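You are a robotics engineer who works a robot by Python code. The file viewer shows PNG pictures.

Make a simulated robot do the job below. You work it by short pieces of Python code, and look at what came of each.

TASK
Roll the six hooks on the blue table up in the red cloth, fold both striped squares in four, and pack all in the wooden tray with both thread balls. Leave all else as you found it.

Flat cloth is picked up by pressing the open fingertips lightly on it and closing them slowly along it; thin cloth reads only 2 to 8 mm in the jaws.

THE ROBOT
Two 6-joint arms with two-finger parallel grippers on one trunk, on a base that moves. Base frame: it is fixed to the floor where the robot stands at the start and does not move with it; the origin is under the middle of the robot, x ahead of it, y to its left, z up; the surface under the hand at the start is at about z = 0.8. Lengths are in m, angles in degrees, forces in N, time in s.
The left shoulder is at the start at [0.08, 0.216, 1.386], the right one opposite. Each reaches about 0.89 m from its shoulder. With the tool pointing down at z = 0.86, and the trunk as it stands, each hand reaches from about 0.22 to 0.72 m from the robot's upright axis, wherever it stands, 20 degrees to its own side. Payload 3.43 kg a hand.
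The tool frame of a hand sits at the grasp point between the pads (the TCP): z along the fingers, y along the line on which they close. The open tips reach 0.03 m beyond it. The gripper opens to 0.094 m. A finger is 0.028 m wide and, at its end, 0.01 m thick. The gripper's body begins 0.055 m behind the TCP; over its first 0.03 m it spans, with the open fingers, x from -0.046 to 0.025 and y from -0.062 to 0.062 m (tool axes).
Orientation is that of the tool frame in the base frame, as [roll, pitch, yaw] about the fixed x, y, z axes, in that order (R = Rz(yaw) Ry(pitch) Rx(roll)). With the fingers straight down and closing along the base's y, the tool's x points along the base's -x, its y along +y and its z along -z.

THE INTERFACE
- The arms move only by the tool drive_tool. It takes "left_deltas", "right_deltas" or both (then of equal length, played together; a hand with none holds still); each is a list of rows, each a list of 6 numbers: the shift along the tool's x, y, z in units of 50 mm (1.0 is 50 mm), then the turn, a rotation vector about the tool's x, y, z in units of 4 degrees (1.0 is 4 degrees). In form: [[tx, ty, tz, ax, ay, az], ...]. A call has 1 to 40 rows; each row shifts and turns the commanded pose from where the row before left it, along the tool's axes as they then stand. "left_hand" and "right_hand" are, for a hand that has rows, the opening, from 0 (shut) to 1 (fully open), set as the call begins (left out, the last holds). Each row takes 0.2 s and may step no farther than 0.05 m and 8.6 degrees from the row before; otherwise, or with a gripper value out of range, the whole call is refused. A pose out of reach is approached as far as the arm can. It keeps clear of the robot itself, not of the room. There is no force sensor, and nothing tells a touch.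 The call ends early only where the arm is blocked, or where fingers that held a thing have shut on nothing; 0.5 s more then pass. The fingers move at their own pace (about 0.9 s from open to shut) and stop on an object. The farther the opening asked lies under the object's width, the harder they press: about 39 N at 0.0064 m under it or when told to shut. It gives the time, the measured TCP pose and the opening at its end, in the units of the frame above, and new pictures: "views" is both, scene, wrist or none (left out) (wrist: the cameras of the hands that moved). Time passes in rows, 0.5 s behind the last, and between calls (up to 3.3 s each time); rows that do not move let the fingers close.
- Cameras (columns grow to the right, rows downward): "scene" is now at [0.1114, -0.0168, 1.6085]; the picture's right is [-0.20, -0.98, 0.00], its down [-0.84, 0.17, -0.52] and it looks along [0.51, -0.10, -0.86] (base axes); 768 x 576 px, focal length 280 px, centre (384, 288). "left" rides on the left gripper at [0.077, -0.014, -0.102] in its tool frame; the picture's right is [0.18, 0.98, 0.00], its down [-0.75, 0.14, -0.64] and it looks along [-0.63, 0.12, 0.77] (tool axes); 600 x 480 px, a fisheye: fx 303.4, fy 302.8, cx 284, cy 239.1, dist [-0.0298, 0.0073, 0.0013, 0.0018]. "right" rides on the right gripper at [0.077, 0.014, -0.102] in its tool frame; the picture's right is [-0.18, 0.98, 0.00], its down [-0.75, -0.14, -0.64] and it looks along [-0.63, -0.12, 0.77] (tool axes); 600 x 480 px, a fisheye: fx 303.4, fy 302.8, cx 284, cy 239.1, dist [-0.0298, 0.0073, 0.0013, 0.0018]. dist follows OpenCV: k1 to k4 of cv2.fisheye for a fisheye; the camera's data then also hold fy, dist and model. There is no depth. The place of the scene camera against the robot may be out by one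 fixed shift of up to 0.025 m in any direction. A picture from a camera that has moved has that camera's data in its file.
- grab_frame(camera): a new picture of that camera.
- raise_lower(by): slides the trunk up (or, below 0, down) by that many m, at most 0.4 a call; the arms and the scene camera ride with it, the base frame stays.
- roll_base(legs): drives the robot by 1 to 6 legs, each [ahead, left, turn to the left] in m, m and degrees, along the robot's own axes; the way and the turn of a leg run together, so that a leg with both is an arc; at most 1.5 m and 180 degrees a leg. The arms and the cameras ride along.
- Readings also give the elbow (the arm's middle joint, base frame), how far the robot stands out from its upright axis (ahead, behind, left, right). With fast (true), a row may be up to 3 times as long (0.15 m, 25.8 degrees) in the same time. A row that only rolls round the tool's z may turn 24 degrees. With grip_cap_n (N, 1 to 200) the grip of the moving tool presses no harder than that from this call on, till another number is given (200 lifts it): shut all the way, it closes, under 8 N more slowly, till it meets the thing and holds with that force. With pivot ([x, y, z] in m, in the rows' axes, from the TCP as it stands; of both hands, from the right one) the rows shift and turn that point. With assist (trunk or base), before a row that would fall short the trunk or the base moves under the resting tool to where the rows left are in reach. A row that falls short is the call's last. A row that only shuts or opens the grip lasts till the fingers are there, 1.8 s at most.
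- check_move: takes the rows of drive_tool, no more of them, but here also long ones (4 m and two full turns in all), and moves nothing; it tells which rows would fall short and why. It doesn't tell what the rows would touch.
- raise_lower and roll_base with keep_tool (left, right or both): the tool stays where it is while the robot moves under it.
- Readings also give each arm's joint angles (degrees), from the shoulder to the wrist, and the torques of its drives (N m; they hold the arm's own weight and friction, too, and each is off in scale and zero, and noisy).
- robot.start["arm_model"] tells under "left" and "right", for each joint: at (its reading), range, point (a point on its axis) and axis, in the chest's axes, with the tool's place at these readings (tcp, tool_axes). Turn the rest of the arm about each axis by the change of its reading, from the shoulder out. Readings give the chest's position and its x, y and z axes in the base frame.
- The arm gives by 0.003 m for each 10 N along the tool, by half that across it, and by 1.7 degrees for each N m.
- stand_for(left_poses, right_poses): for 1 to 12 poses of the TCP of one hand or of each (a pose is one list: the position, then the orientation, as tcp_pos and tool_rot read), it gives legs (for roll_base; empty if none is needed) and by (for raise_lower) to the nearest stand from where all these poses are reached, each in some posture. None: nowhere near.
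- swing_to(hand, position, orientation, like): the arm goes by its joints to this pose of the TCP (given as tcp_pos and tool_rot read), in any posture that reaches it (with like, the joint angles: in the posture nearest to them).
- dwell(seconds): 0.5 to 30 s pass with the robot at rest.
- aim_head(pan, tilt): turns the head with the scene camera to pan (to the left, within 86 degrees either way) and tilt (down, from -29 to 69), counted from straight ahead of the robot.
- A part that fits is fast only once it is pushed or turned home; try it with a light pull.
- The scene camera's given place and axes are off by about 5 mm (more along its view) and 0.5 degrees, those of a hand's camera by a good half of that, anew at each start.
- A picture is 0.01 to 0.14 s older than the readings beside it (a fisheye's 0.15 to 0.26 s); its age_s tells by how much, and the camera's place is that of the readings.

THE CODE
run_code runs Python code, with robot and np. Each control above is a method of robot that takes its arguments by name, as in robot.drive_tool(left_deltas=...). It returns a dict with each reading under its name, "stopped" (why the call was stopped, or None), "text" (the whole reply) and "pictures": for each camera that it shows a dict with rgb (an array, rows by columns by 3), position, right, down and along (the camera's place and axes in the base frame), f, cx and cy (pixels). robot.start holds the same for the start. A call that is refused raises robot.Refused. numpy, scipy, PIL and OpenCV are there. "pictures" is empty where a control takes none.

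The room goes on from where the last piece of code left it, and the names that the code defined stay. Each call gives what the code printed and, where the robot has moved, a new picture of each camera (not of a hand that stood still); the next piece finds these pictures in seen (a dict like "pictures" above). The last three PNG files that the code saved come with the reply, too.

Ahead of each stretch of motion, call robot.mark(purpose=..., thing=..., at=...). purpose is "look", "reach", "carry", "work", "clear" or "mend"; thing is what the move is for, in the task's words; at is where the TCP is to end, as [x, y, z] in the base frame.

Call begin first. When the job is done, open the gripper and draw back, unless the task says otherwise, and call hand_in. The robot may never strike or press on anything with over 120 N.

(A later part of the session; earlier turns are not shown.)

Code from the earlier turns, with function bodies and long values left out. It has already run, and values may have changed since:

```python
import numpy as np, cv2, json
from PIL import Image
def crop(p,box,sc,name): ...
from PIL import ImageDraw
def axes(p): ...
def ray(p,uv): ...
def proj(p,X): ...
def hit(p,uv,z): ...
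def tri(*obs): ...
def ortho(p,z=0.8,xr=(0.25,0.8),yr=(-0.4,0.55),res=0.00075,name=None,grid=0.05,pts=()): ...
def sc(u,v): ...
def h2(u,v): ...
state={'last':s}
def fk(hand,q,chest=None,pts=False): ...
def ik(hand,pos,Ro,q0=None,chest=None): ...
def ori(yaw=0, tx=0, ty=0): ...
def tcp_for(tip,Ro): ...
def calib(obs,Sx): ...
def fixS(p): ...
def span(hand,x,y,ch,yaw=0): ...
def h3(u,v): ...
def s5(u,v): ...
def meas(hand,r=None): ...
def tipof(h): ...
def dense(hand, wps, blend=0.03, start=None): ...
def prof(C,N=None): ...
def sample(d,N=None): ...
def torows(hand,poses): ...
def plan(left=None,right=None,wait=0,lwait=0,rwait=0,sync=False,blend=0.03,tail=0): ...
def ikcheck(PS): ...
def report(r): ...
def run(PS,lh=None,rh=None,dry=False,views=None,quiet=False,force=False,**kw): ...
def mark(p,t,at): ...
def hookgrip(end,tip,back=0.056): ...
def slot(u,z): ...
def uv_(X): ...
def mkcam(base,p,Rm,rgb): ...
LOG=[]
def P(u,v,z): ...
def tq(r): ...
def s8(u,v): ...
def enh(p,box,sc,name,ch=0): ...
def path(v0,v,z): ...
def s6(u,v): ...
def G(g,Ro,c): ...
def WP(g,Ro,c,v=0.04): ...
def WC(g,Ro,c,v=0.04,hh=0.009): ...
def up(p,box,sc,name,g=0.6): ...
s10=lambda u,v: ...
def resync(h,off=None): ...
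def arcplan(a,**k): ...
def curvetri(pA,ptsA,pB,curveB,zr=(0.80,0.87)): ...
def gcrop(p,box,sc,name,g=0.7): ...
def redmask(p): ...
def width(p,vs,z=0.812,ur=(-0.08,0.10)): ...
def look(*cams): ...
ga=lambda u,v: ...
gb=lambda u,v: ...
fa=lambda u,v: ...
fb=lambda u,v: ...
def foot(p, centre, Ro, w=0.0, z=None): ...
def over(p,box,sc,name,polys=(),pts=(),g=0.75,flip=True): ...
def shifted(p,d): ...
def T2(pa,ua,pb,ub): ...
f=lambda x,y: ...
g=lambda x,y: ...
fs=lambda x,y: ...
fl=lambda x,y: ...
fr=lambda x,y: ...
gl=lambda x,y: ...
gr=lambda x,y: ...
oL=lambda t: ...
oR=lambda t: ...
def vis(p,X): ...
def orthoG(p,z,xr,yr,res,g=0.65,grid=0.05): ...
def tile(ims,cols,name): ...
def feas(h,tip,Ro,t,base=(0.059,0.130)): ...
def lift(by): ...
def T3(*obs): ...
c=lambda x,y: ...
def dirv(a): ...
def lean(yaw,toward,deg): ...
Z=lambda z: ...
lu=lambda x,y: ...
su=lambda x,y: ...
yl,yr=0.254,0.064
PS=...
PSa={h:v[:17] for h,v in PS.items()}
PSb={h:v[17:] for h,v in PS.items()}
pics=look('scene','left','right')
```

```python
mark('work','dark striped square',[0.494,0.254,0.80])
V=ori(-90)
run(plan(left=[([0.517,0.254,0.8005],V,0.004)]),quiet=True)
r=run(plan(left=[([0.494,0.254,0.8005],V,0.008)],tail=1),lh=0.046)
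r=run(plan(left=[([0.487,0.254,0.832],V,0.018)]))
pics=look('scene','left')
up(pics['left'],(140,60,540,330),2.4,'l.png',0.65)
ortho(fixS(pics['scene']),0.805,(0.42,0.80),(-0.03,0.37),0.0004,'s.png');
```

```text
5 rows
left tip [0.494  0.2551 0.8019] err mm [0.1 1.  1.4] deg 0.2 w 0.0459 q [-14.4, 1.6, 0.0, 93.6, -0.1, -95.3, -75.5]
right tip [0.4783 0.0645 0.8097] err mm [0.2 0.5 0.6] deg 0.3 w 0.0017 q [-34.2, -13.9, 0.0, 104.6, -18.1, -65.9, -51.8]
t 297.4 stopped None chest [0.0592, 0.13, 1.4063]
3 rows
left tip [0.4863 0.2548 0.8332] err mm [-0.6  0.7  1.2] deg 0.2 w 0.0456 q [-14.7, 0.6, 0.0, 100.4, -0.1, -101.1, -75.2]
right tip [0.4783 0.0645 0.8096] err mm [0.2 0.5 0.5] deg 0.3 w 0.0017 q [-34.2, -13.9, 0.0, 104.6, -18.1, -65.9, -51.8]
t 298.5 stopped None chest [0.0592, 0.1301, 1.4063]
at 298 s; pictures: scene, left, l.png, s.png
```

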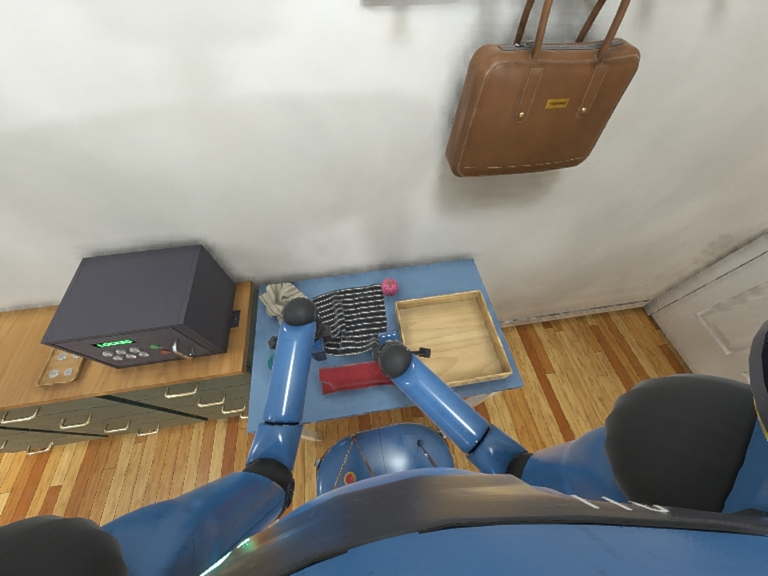

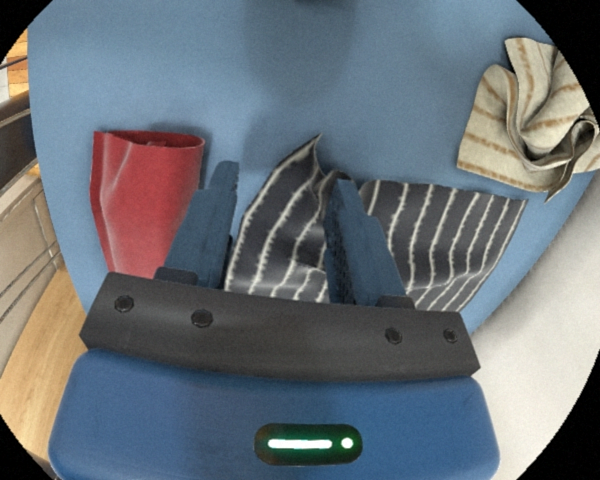

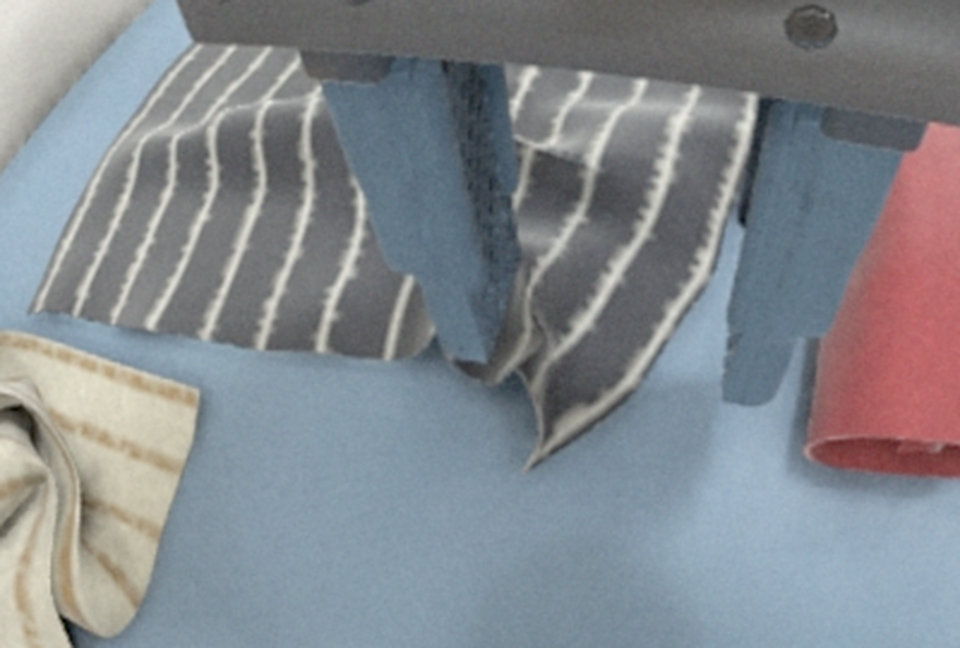

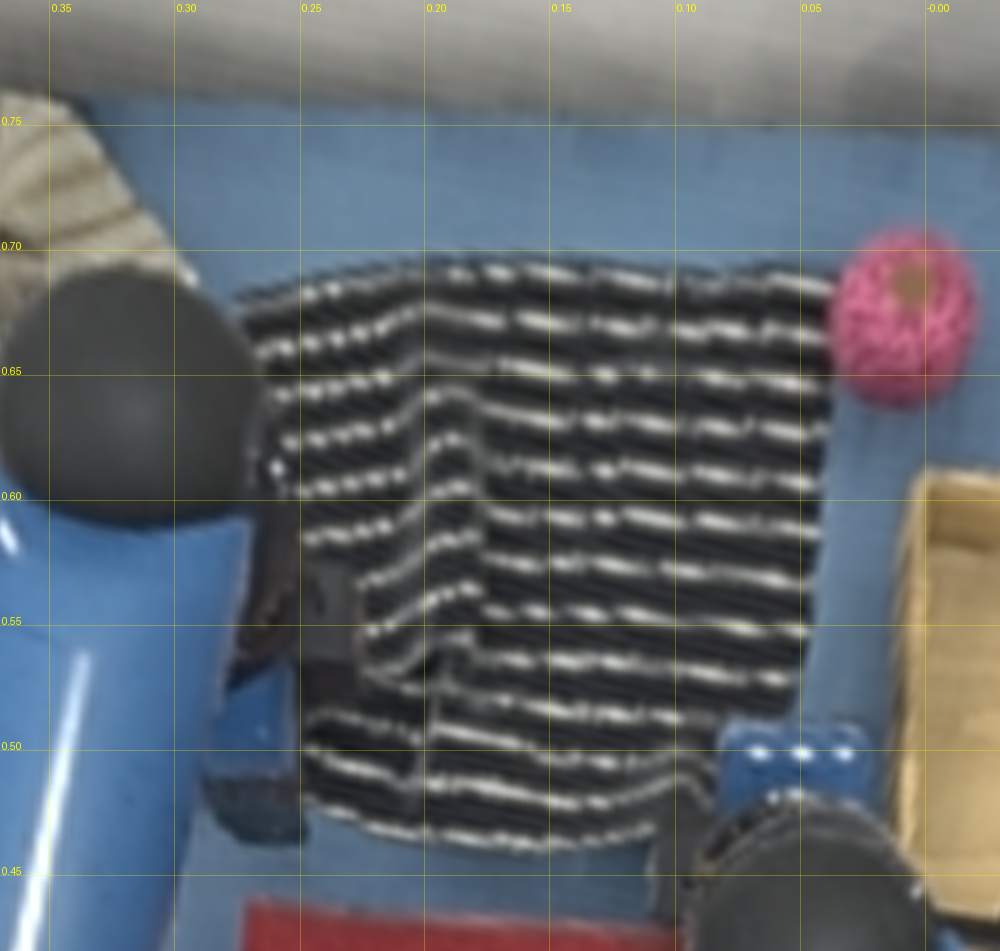

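```python
W=LOG[-1];WS=fixS(W['scene'])
over(W['left'],(200,110,420,300),4.5,'l.png',flip=False,g=0.65)
crop(W['scene'],(305,315,385,365),12,'s.png')
for z in(0.802,0.81,0.82,0.83): print(z,np.round(hit(W['left'],(319,133),z),4),np.round(hit(W['left'],(272,171),z),4),np.round(hit(W['left'],(243,212),z),4))
p=look('right')['right'];over(p,(150,200,350,330),5,'r.png',flip=True,g=0.6,pts=[proj(p,hit(W['left'],(319,133),z)) for z in(0.802,0.81,0.82,0.83)])
```

```text
0.802 [0.5021 0.2786 0.802 ] [0.4802 0.2492 0.802 ] [0.4663 0.216  0.802 ]
0.81 [0.5006 0.2812 0.81  ] [0.4798 0.2532 0.81  ] [0.4666 0.2216 0.81  ]
0.82 [0.4988 0.2845 0.82  ] [0.4793 0.2583 0.82  ] [0.467  0.2288 0.82  ]
0.83 [0.4969 0.2877 0.83  ] [0.4788 0.2634 0.83  ] [0.4673 0.2359 0.83  ]
at 298 s; pictures: l.png, s.png, r.png
```

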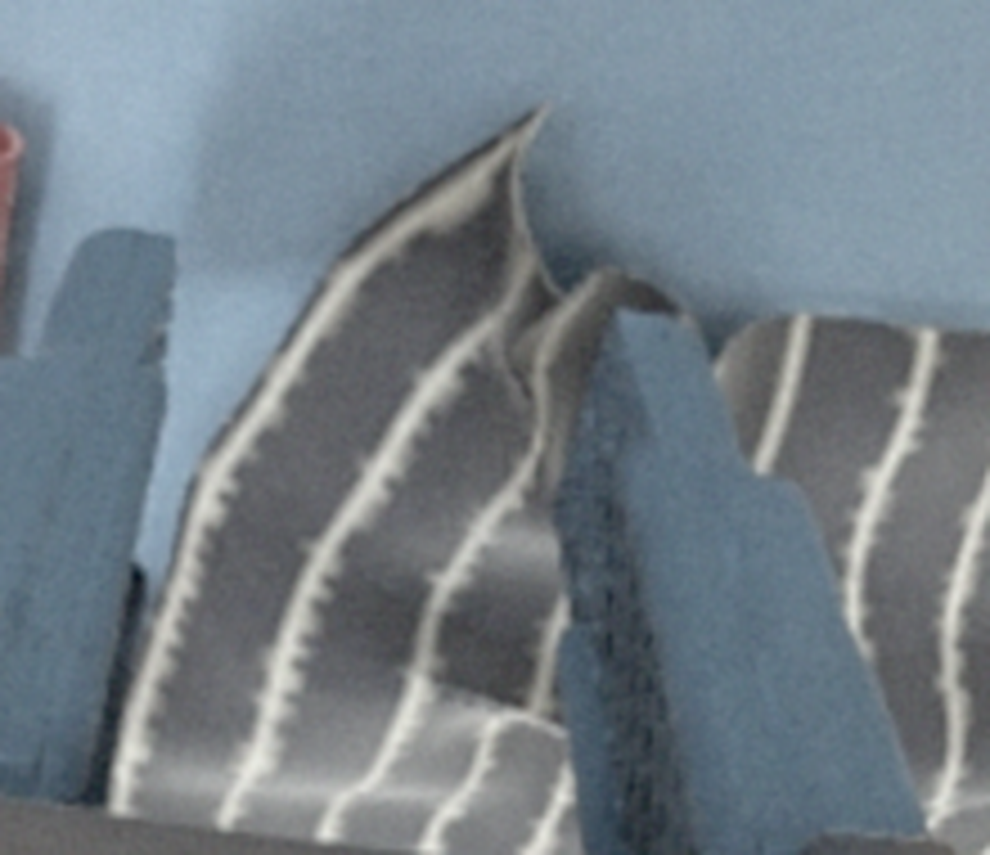

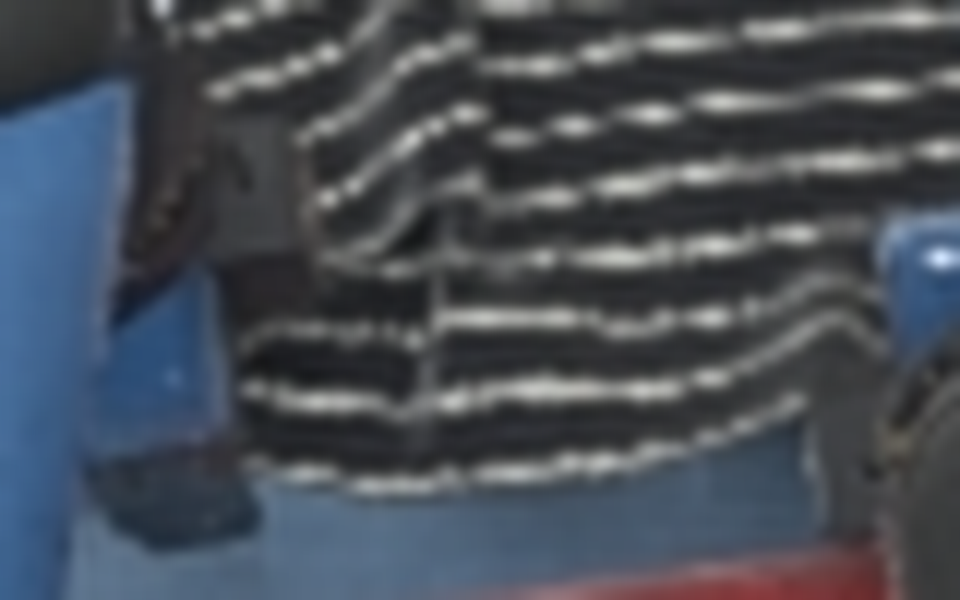

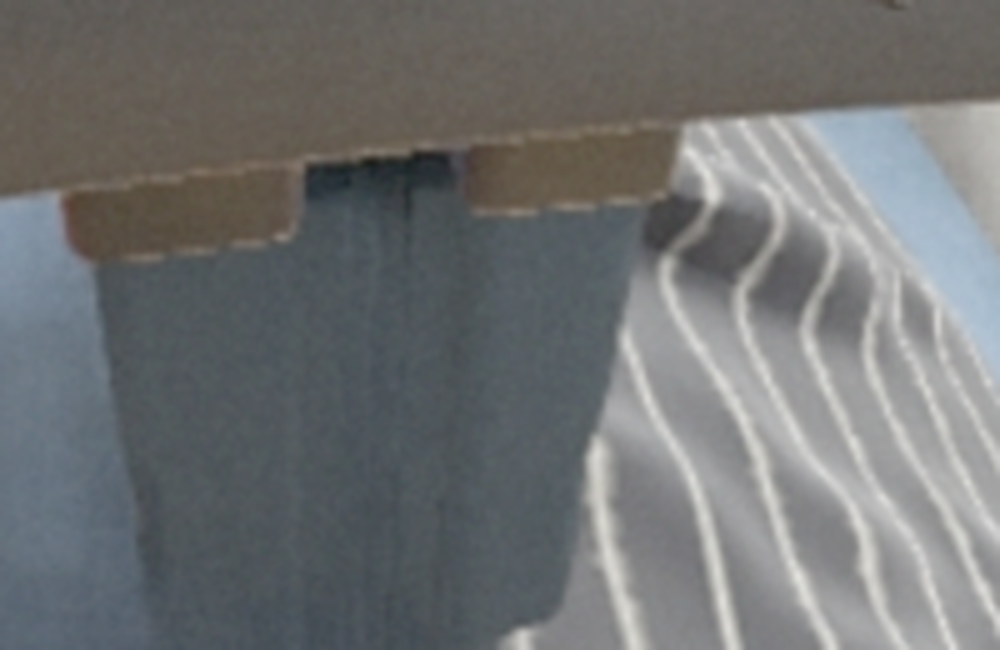

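```python
mark('reach','dark striped square',[0.485,0.264,0.84])
r=run(plan(left=[([0.484,0.264,0.842],ori(-118),0.01)]),lh=0.040)
pics=look('scene','left')
over(pics['left'],(200,110,420,300),4.5,'l.png',flip=False,g=0.65,pts=[proj(pics['left'],hit(W['left'],(321.5,132.5),z)) for z in(0.802,0.812,0.822,0.832)])
```

```text
5 rows
left tip [0.4838 0.2649 0.8426] err mm [-0.2  0.9  0.6] deg 0.1 w 0.0417 q [-13.2, -0.1, 0.0, 102.8, 0.0, -102.8, -104.7]
right tip [0.4783 0.0645 0.8097] err mm [0.2 0.5 0.6] deg 0.3 w 0.0017 q [-34.2, -13.9, 0.0, 104.6, -18.1, -65.9, -51.8]
t 299.8 stopped None chest [0.0591, 0.1301, 1.4063]
at 300 s; pictures: scene, left, l.png
```

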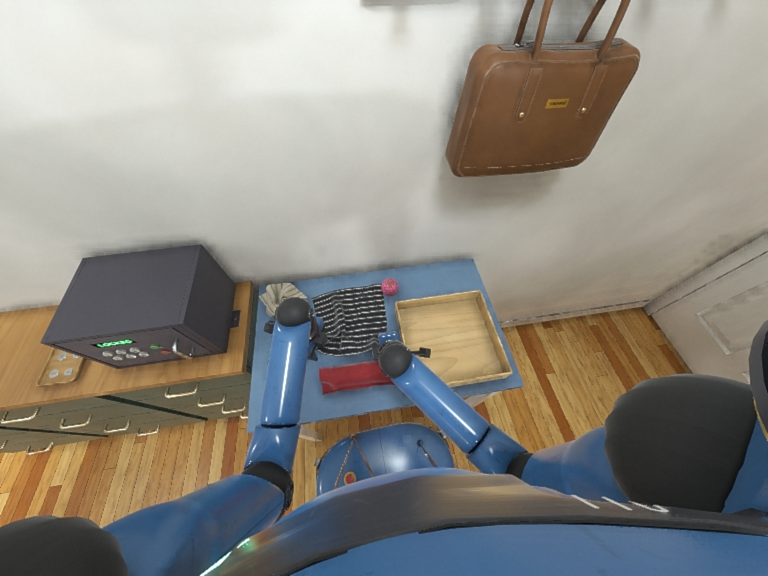

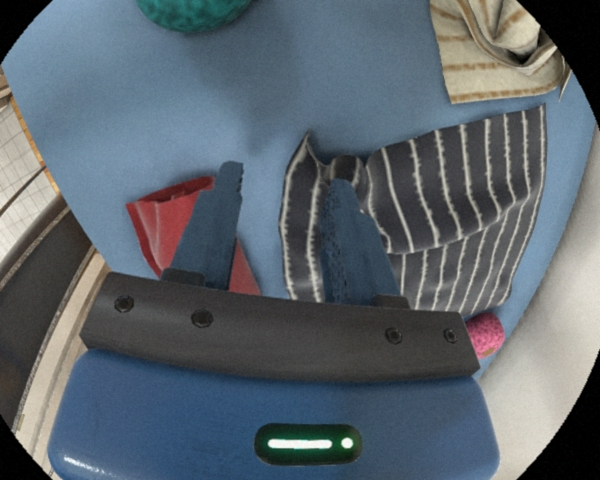

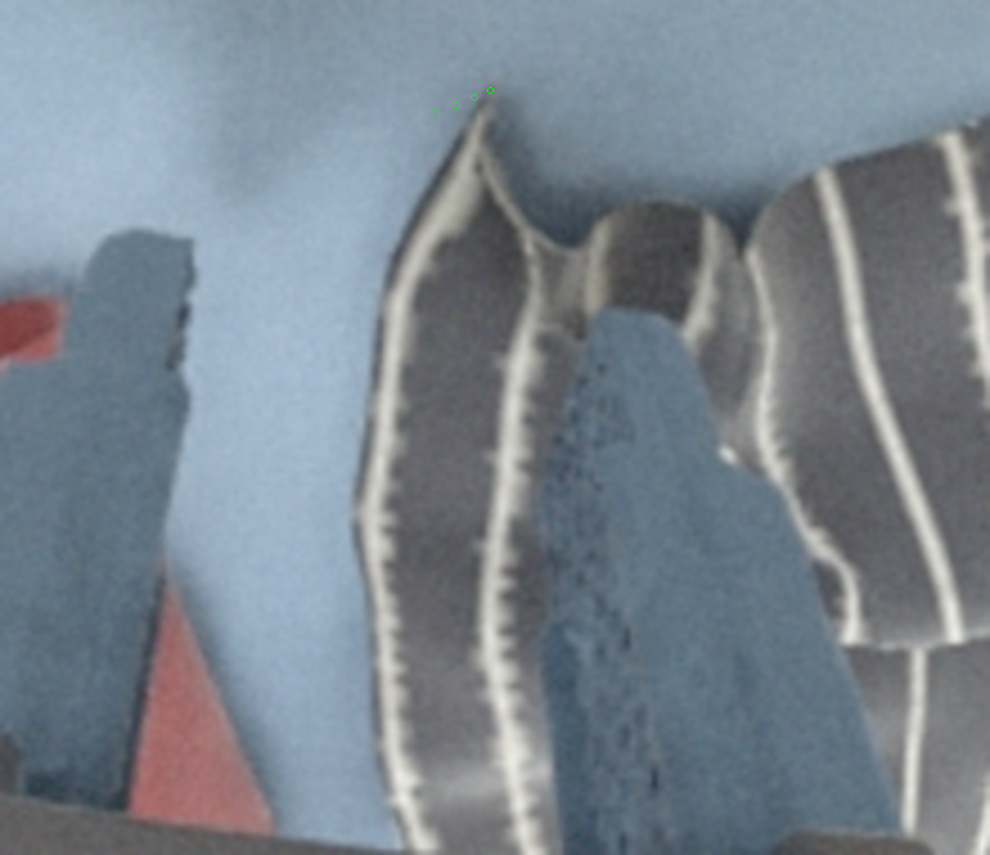

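```python
W2=LOG[-1];k=lambda x,y:(200+x/4.5-.5,110+y/4.5-.5)
hemB=[k(490,95),k(460,145),k(425,200),k(395,255),k(380,320),k(370,400),k(355,510),k(362,620),k(375,740),k(398,840)]
for X,e in curvetri(W['left'],[k(548,103),k(500,138),k(440,180),k(385,220),k(335,262),k(290,335),k(245,405),k(195,480),k(165,590),k(130,710)],W2['left'],hemB,zr=(0.79,0.85)): print('hem',np.round(X,4),round(e,1))
s2B=[k(528,235),k(533,290),k(517,370),k(507,480),k(493,580),k(490,660),k(510,760),k(530,840)]
for X,e in curvetri(W['left'],[k(525,262),k(497,320),k(440,385),k(380,470),k(320,560),k(285,660),k(262,750)],W2['left'],s2B,zr=(0.79,0.85)): print('s2',np.round(X,4),round(e,1))
print('crest1',T3((W['left'],k(562,297)),(W2['left'],k(570,250))),'valley',T3((W['left'],k(610,268)),(W2['left'],k(625,205))))
print('s5',T3((W['left'],k(803,316)),(W2['left'],k(823,170))),T3((W['left'],k(928,330)),(W2['left'],k(950,135))))
print('B',T3((W['left'],(527,200)),(W2['left'],(545,104))))
orthoG(W2['left'],0.803,(0.44,0.72),(0.02,0.31),0.0003,0.7).save('l.png')
```

```text
hem [0.5031 0.2795 0.803 ] 0.9
hem [0.4979 0.2743 0.805 ] 0.0
hem [0.4909 0.2699 0.812 ] 0.1
hem [0.4853 0.264  0.8135] 0.1
hem [0.4807 0.254  0.807 ] 0.1
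hem [0.4765 0.2456 0.813 ] 0.1
hem [0.4722 0.2369 0.8175] 0.1
hem [0.4671 0.2228 0.816 ] 0.1
hem [0.4653 0.2134 0.8285] 0.1
hem [0.4627 0.198  0.8365] 0.0
s2 [0.503  0.2627 0.8155] 0.0
s2 [0.5012 0.2548 0.817 ] 0.0
s2 [0.4965 0.2432 0.8155] 0.1
s2 [0.4915 0.2283 0.815 ] 0.0
s2 [0.4857 0.2142 0.8185] 0.1
s2 [0.4825 0.2071 0.832 ] 0.1
s2 [0.4814 0.1938 0.8365] 0.1
crest1 (array([0.5079, 0.2608, 0.8184]), array([0.5, 0.5])) valley (array([0.5169, 0.2585, 0.8032]), array([0.1, 0.1]))
s5 (array([0.545 , 0.258 , 0.8049]), array([0.3, 0.3])) (array([0.5638, 0.2604, 0.806 ]), array([0.8, 0.8]))
B (array([0.6679, 0.2783, 0.8167]), array([2.8, 2.8]))
at 300 s; pictures: l.png
```

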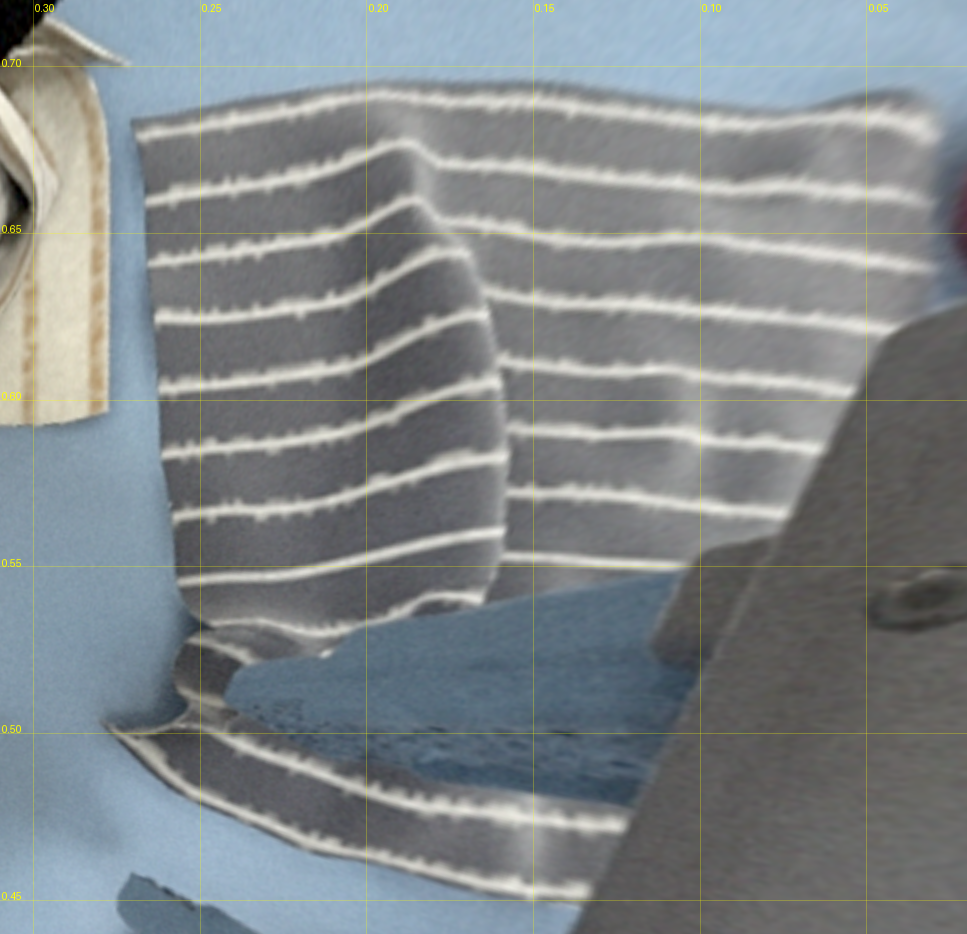

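```python
hm=np.array([0.4855,0.261,0]);nn=dirv(-33);Rs=lean(-123,147,30)
g=hm+0.006*nn+Z(0.8115)
mark('reach','dark striped square',g)
r=run(plan(left=[(g-0.004*nn+Z(0.016),lean(-123,147,24),0.012),(g,Rs,0.007)],blend=0.006),lh=0.022)
pics=look('left');over(pics['left'],(200,110,420,300),4.5,'a.png',flip=False,g=0.65)
r=run(plan(left=[(hm+0.013*nn+Z(0.8075),Rs,0.003)],tail=1),lh=0,grip_cap_n=18)
pics=look('left');over(pics['left'],(200,110,420,300),4.5,'l.png',flip=False,g=0.65)
```

```text
7 rows
left tip [0.4905 0.259  0.8121] err mm [-0.1  1.2  0.6] deg 0.1 w 0.0218 q [-5.2, -16.0, 0.0, 106.9, 15.0, -64.6, -121.1]
right tip [0.478  0.0645 0.8096] err mm [-0.1  0.5  0.5] deg 0.3 w 0.0017 q [-34.2, -13.9, 0.0, 104.6, -18.0, -66.0, -51.9]
t 301.5 stopped None chest [0.0589, 0.1301, 1.4063]
5 rows
left tip [0.4963 0.255  0.8087] err mm [-0.1  1.   1.2] deg 0.1 w 0.0 q [-6.0, -15.0, 0.0, 105.5, 14.6, -63.9, -120.3]
right tip [0.4782 0.0645 0.8095] err mm [0.1 0.5 0.4] deg 0.3 w 0.0017 q [-34.2, -13.9, 0.0, 104.6, -18.0, -66.0, -51.9]
t 302.8 stopped None chest [0.0592, 0.1301, 1.4063]
at 303 s; pictures: scene, left, a.png, l.png
```

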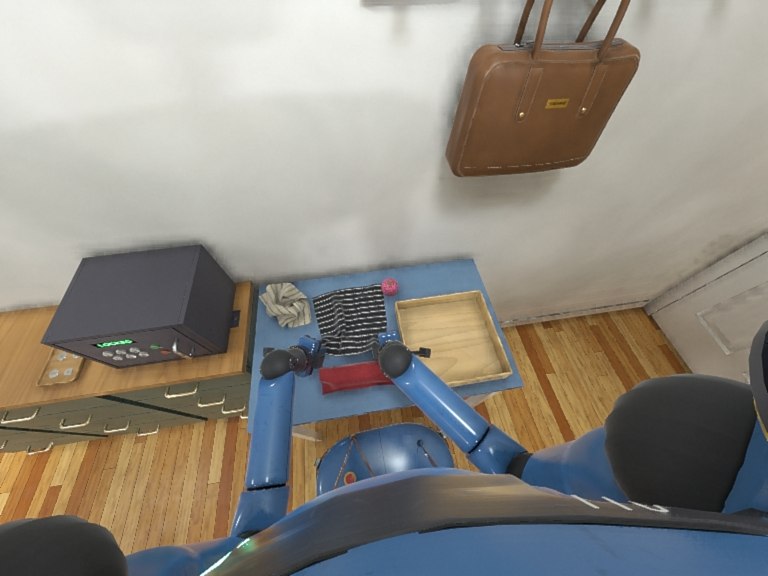

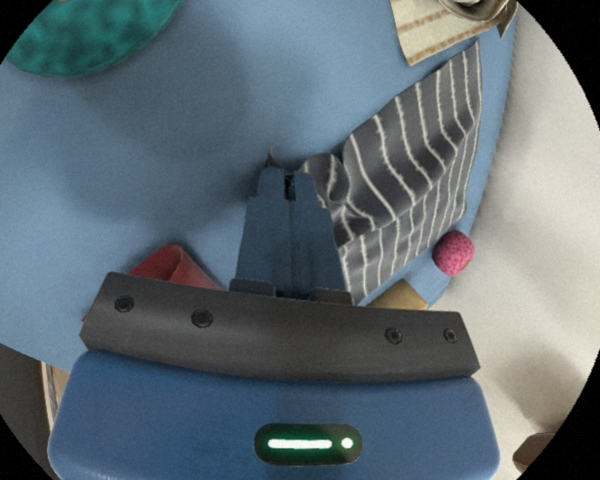

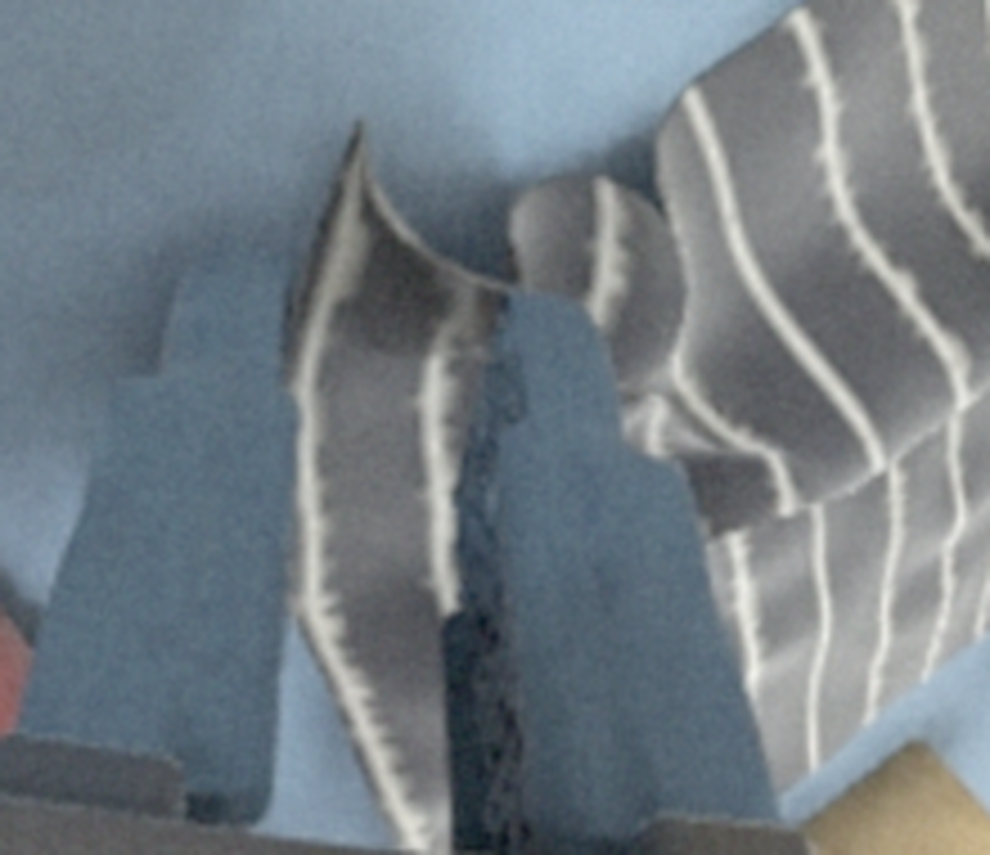

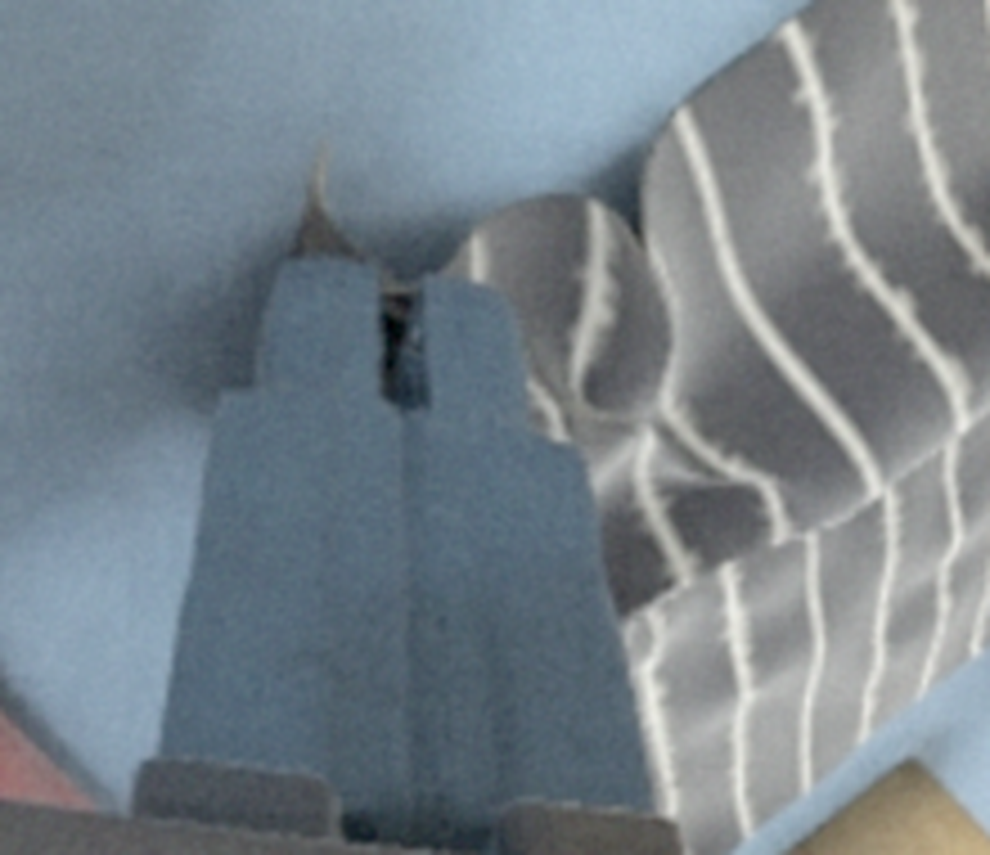

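```python
pics=look('scene','left');over(pics['left'],(200,110,420,300),4.5,'l.png',flip=False,g=0.65)
ortho(fixS(pics['scene']),0.805,(0.42,0.72),(0.02,0.32),0.0003,'s.png');
print(state['last']['left_grip_width'])
```

```text
0.0
at 303 s; pictures: l.png, s.png
```

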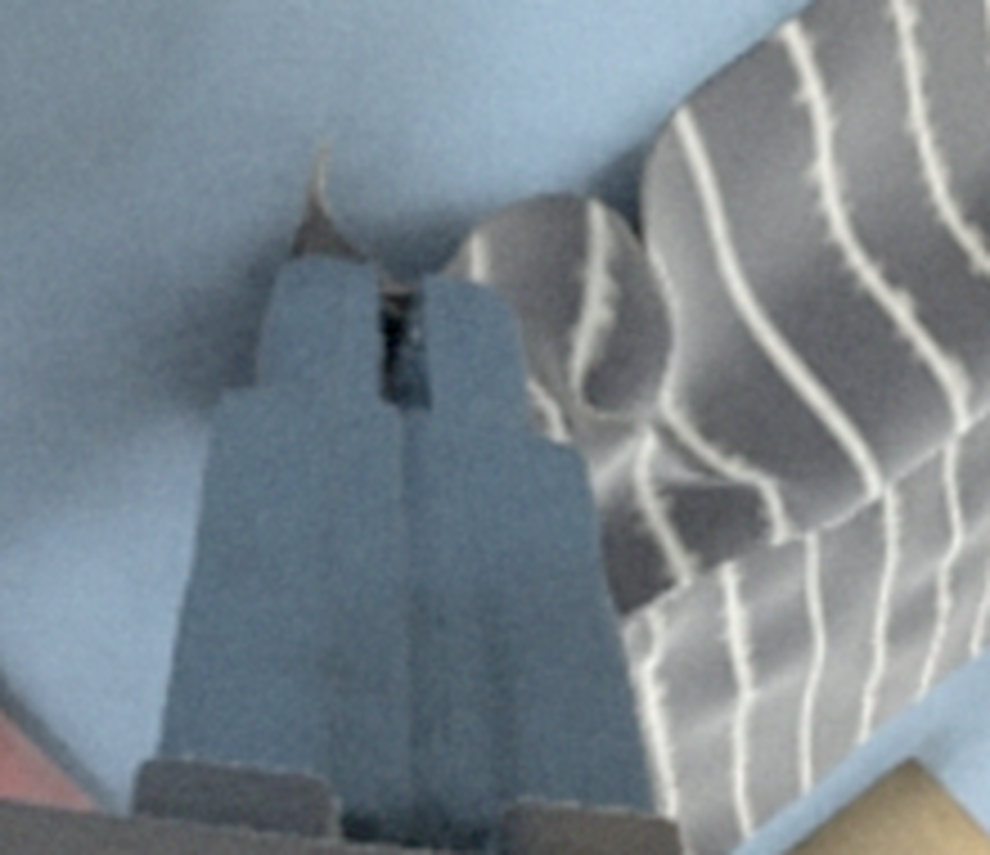

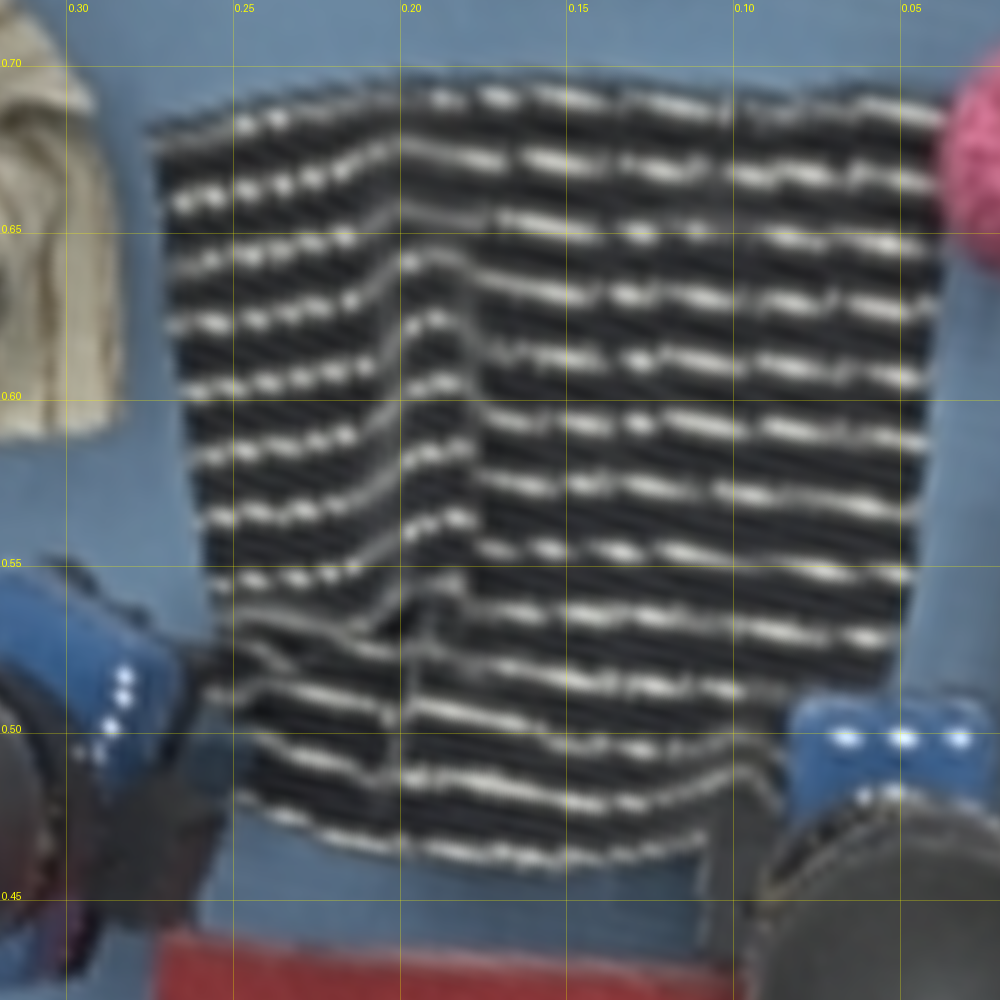

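```python
g_=robot.grab_frame(camera='left');print([k for k in g_.keys()]);print(g_['text'][:400])
ims=[]
for i in range(len(LOG)):
    if 'left' in LOG[i] and i>=54:
        ims.append((i,Image.fromarray(LOG[i]['left']['rgb'][150:230,245:335]).resize((270,240),Image.LANCZOS)))
for i,im in ims: ImageDraw.Draw(im).text((3,3),str(i),fill=(255,255,0))
tile([im for i,im in ims],5,'l.png')
```

```text
['stopped', 'text', 'taken', 'pictures']
taken
at 303 s; pictures: l.png
```

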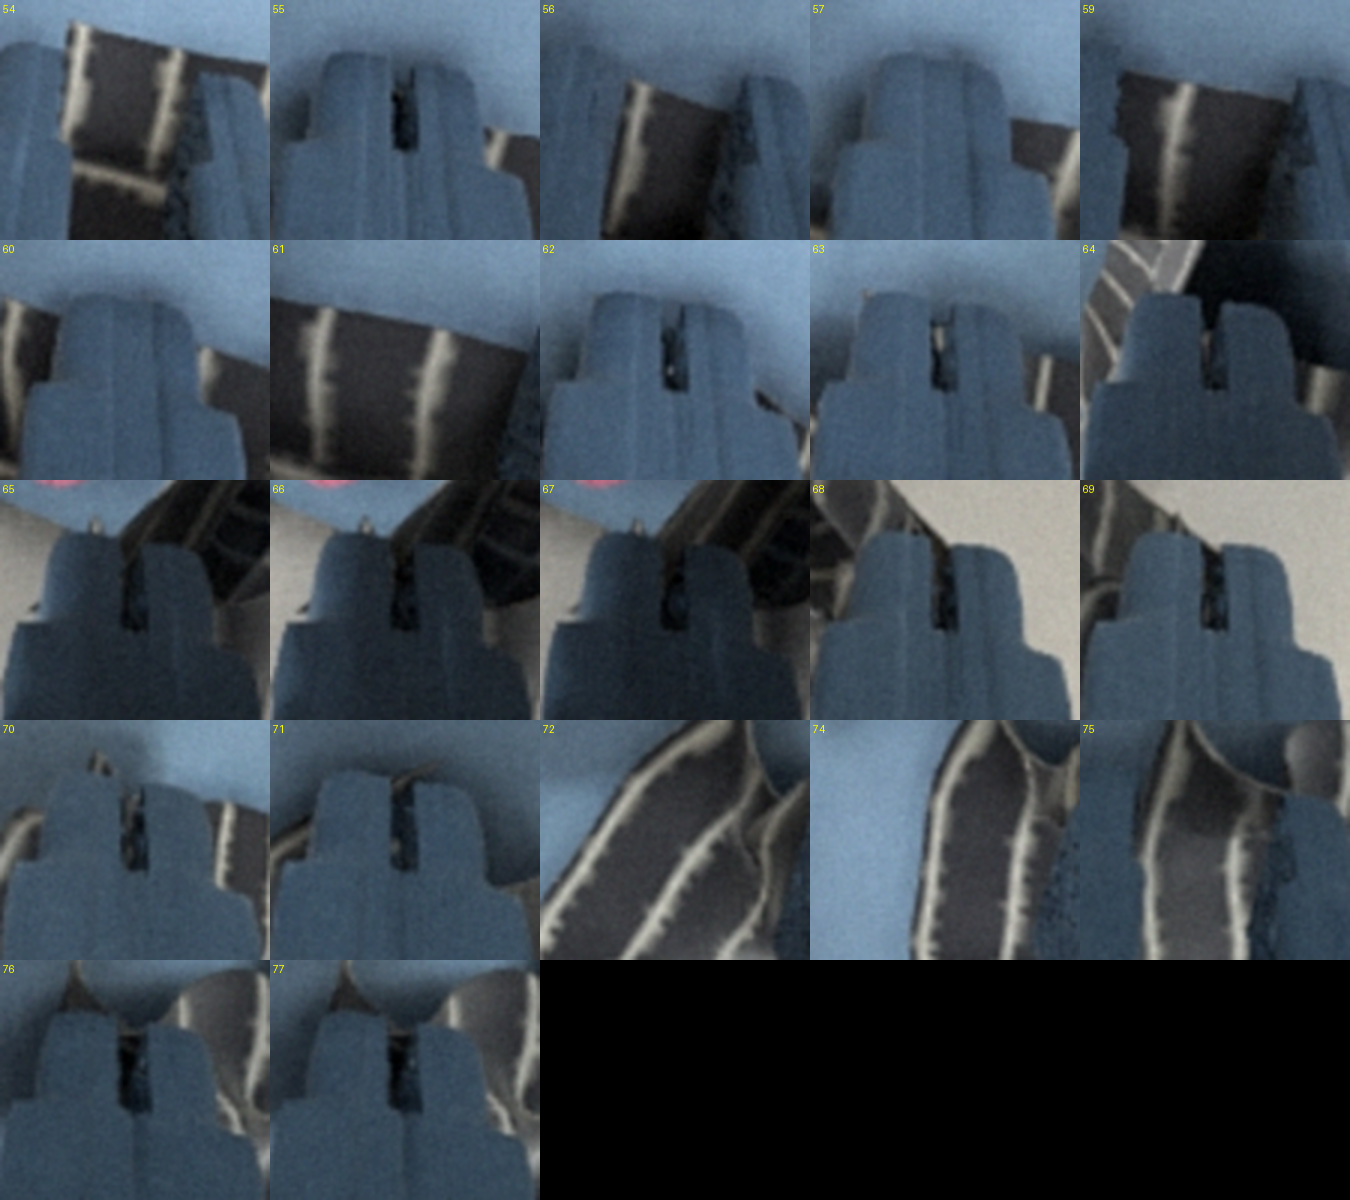

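```python
mark('work','dark striped square',[0.488,0.255,0.835])
r=run(plan(left=[([0.488,0.255,0.832],lean(-110,160,22),0.01)]))
pics=look('scene','left');over(pics['left'],(200,110,420,300),4.5,'l.png',flip=False,g=0.65)
ortho(fixS(pics['scene']),0.805,(0.42,0.72),(0.02,0.32),0.0003,'s.png');
```

```text
4 rows
left tip [0.4876 0.256  0.8335] err mm [-0.5  0.8  1.5] deg 0.5 w 0.0 q [-13.0, -13.5, 0.0, 111.1, 2.2, -75.6, -96.9]
right tip [0.4782 0.0645 0.8095] err mm [0.1 0.5 0.4] deg 0.3 w 0.0017 q [-34.2, -13.9, 0.0, 104.6, -18.0, -66.0, -51.9]
t 304.1 stopped None chest [0.0591, 0.1301, 1.4063]
at 304 s; pictures: scene, left, l.png, s.png
```

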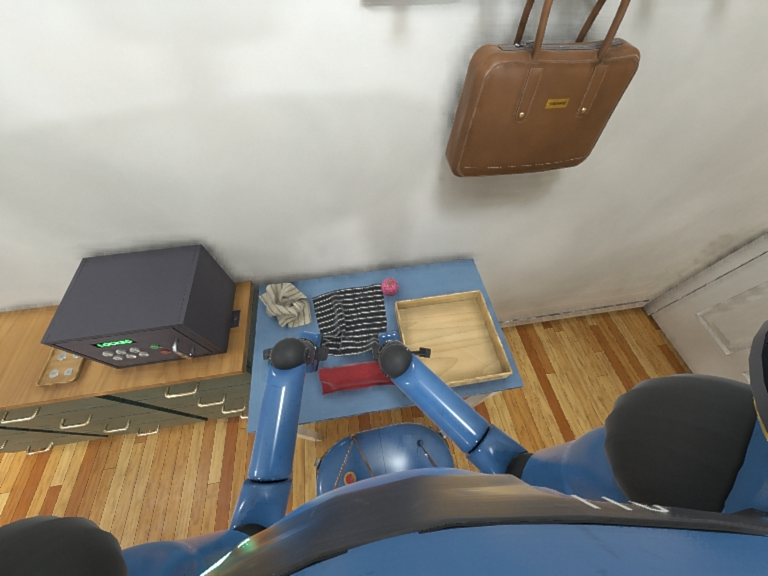

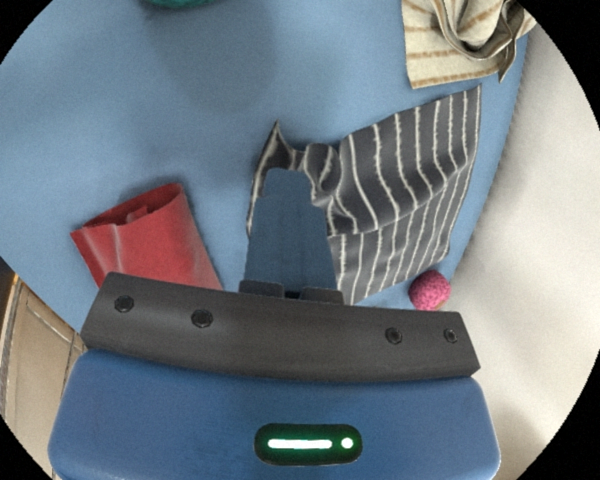

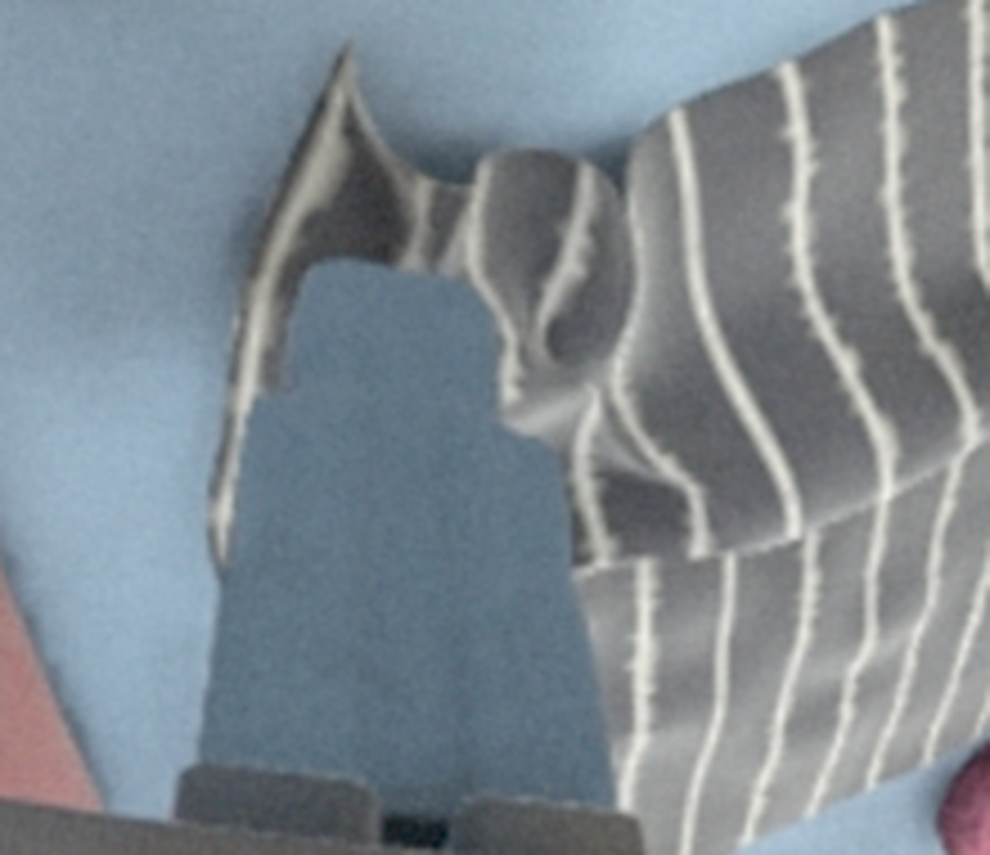

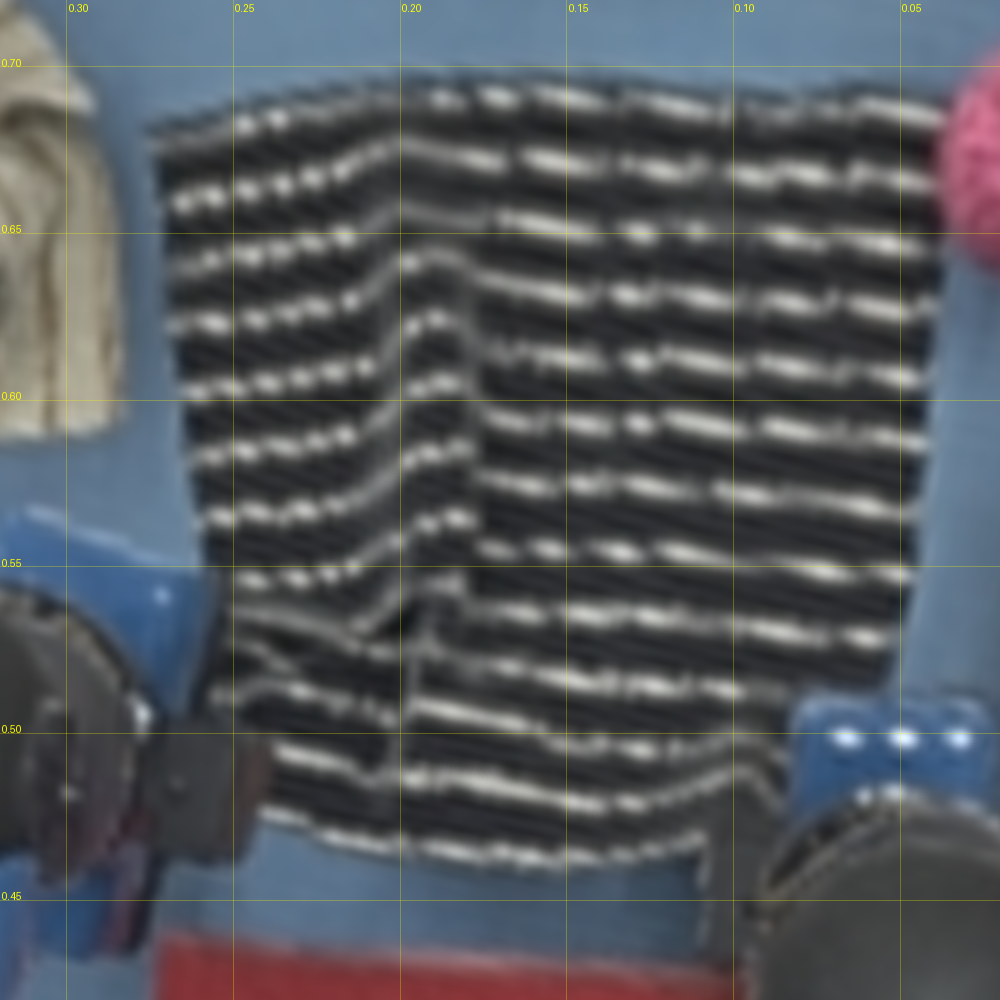

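```python
v72,v74,v75,v78=[LOG[i]['left'] for i in(72,74,75,len(LOG)-1)]
print('kink',T3((v72,k(195,480)),(v74,k(355,515)),(v75,k(298,605)),(v78,k(210,540))))
print('tip',T3((v72,k(548,103)),(v74,k(490,95)),(v75,k(360,120)),(v78,k(350,42))))
print('s2 end',T3((v72,k(530,255)),(v74,k(528,235)),(v75,k(468,280)),(v78,k(425,178))))
print('s4 end',T3((v74,k(705,212)),(v75,k(603,180)),(v78,k(585,165))))
print('s6 end',T3((v74,k(823,170)),(v75,k(690,90)),(v78,k(678,110))))
print('s7 end',T3((v74,k(950,135)),(v75,k(798,12)),(v78,k(787,63))))
print('ridge s6',T3((v74,k(955,640)),(v75,k(880,468)),(v78,k(795,535))))
S78=fixS(LOG[-1]['scene'])
sp=lambda x,y:proj(S78,[0.72-y*0.0003,0.32-x*0.0003,0.805])
hemS=[sp(260,815),sp(330,842),sp(400,852),sp(480,856),sp(560,860),sp(640,852),sp(700,842)]
for X,e in curvetri(v74,[k(368,515),k(378,620),k(390,740),k(415,840)],S78,hemS,zr=(0.79,0.85)): print('hem stripe',np.round(X,4),round(e,1))
```

```text
kink (array([0.4663, 0.2143, 0.8012]), array([1.9, 2.8, 3.3, 2.9]))
tip (array([0.5037, 0.2771, 0.7952]), array([0.8, 1.2, 1.1, 1.4]))
s2 end (array([0.5037, 0.2632, 0.8126]), array([0.7, 1.2, 0.2, 1.7]))
s4 end (array([0.5282, 0.2561, 0.8053]), array([1. , 1.2, 1.3]))
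s6 end (array([0.547 , 0.2564, 0.7998]), array([1.4, 1. , 1.1]))
s7 end (array([0.5669, 0.2585, 0.7998]), array([2. , 0.9, 1.3]))
ridge s6 (array([0.5566, 0.183 , 0.8218]), array([3.4, 2.4, 1.7]))
hem stripe [0.4673 0.2185 0.8045] 0.0
hem stripe [0.4633 0.2006 0.8085] 0.0
hem stripe [0.4595 0.1815 0.817 ] 0.0
hem stripe [0.4572 0.1589 0.8205] 0.0
at 304 s; pictures: none, as the robot has not moved
```

```python
hp=[hit(v78,k(*q),0.802) for q in[(350,42),(300,140),(255,240),(232,340),(210,530)]];print(np.round(hp,4))
print(np.round(hit(v78,k(425,178),0.813),4),np.round(hit(v78,k(410,265),0.812),4))
hm=np.array([0.4838,0.2545,0]);nn=dirv(-34);Rs=lean(-124,146,1.2)
g=hm+0.0105*nn
over(v78,(200,110,420,300),4.5,'a.png',foot(v78,g+Z(0.802),Rs,0.030),flip=False,g=0.65)
```

```text
[[0.5003 0.2811 0.802 ]
 [0.4918 0.2699 0.802 ]
 [0.4833 0.2578 0.802 ]
 [0.4772 0.244  0.802 ]
 [0.4667 0.213  0.802 ]]
[0.5035 0.2654 0.813 ] [0.5002 0.253  0.812 ]
at 304 s; pictures: a.png
```

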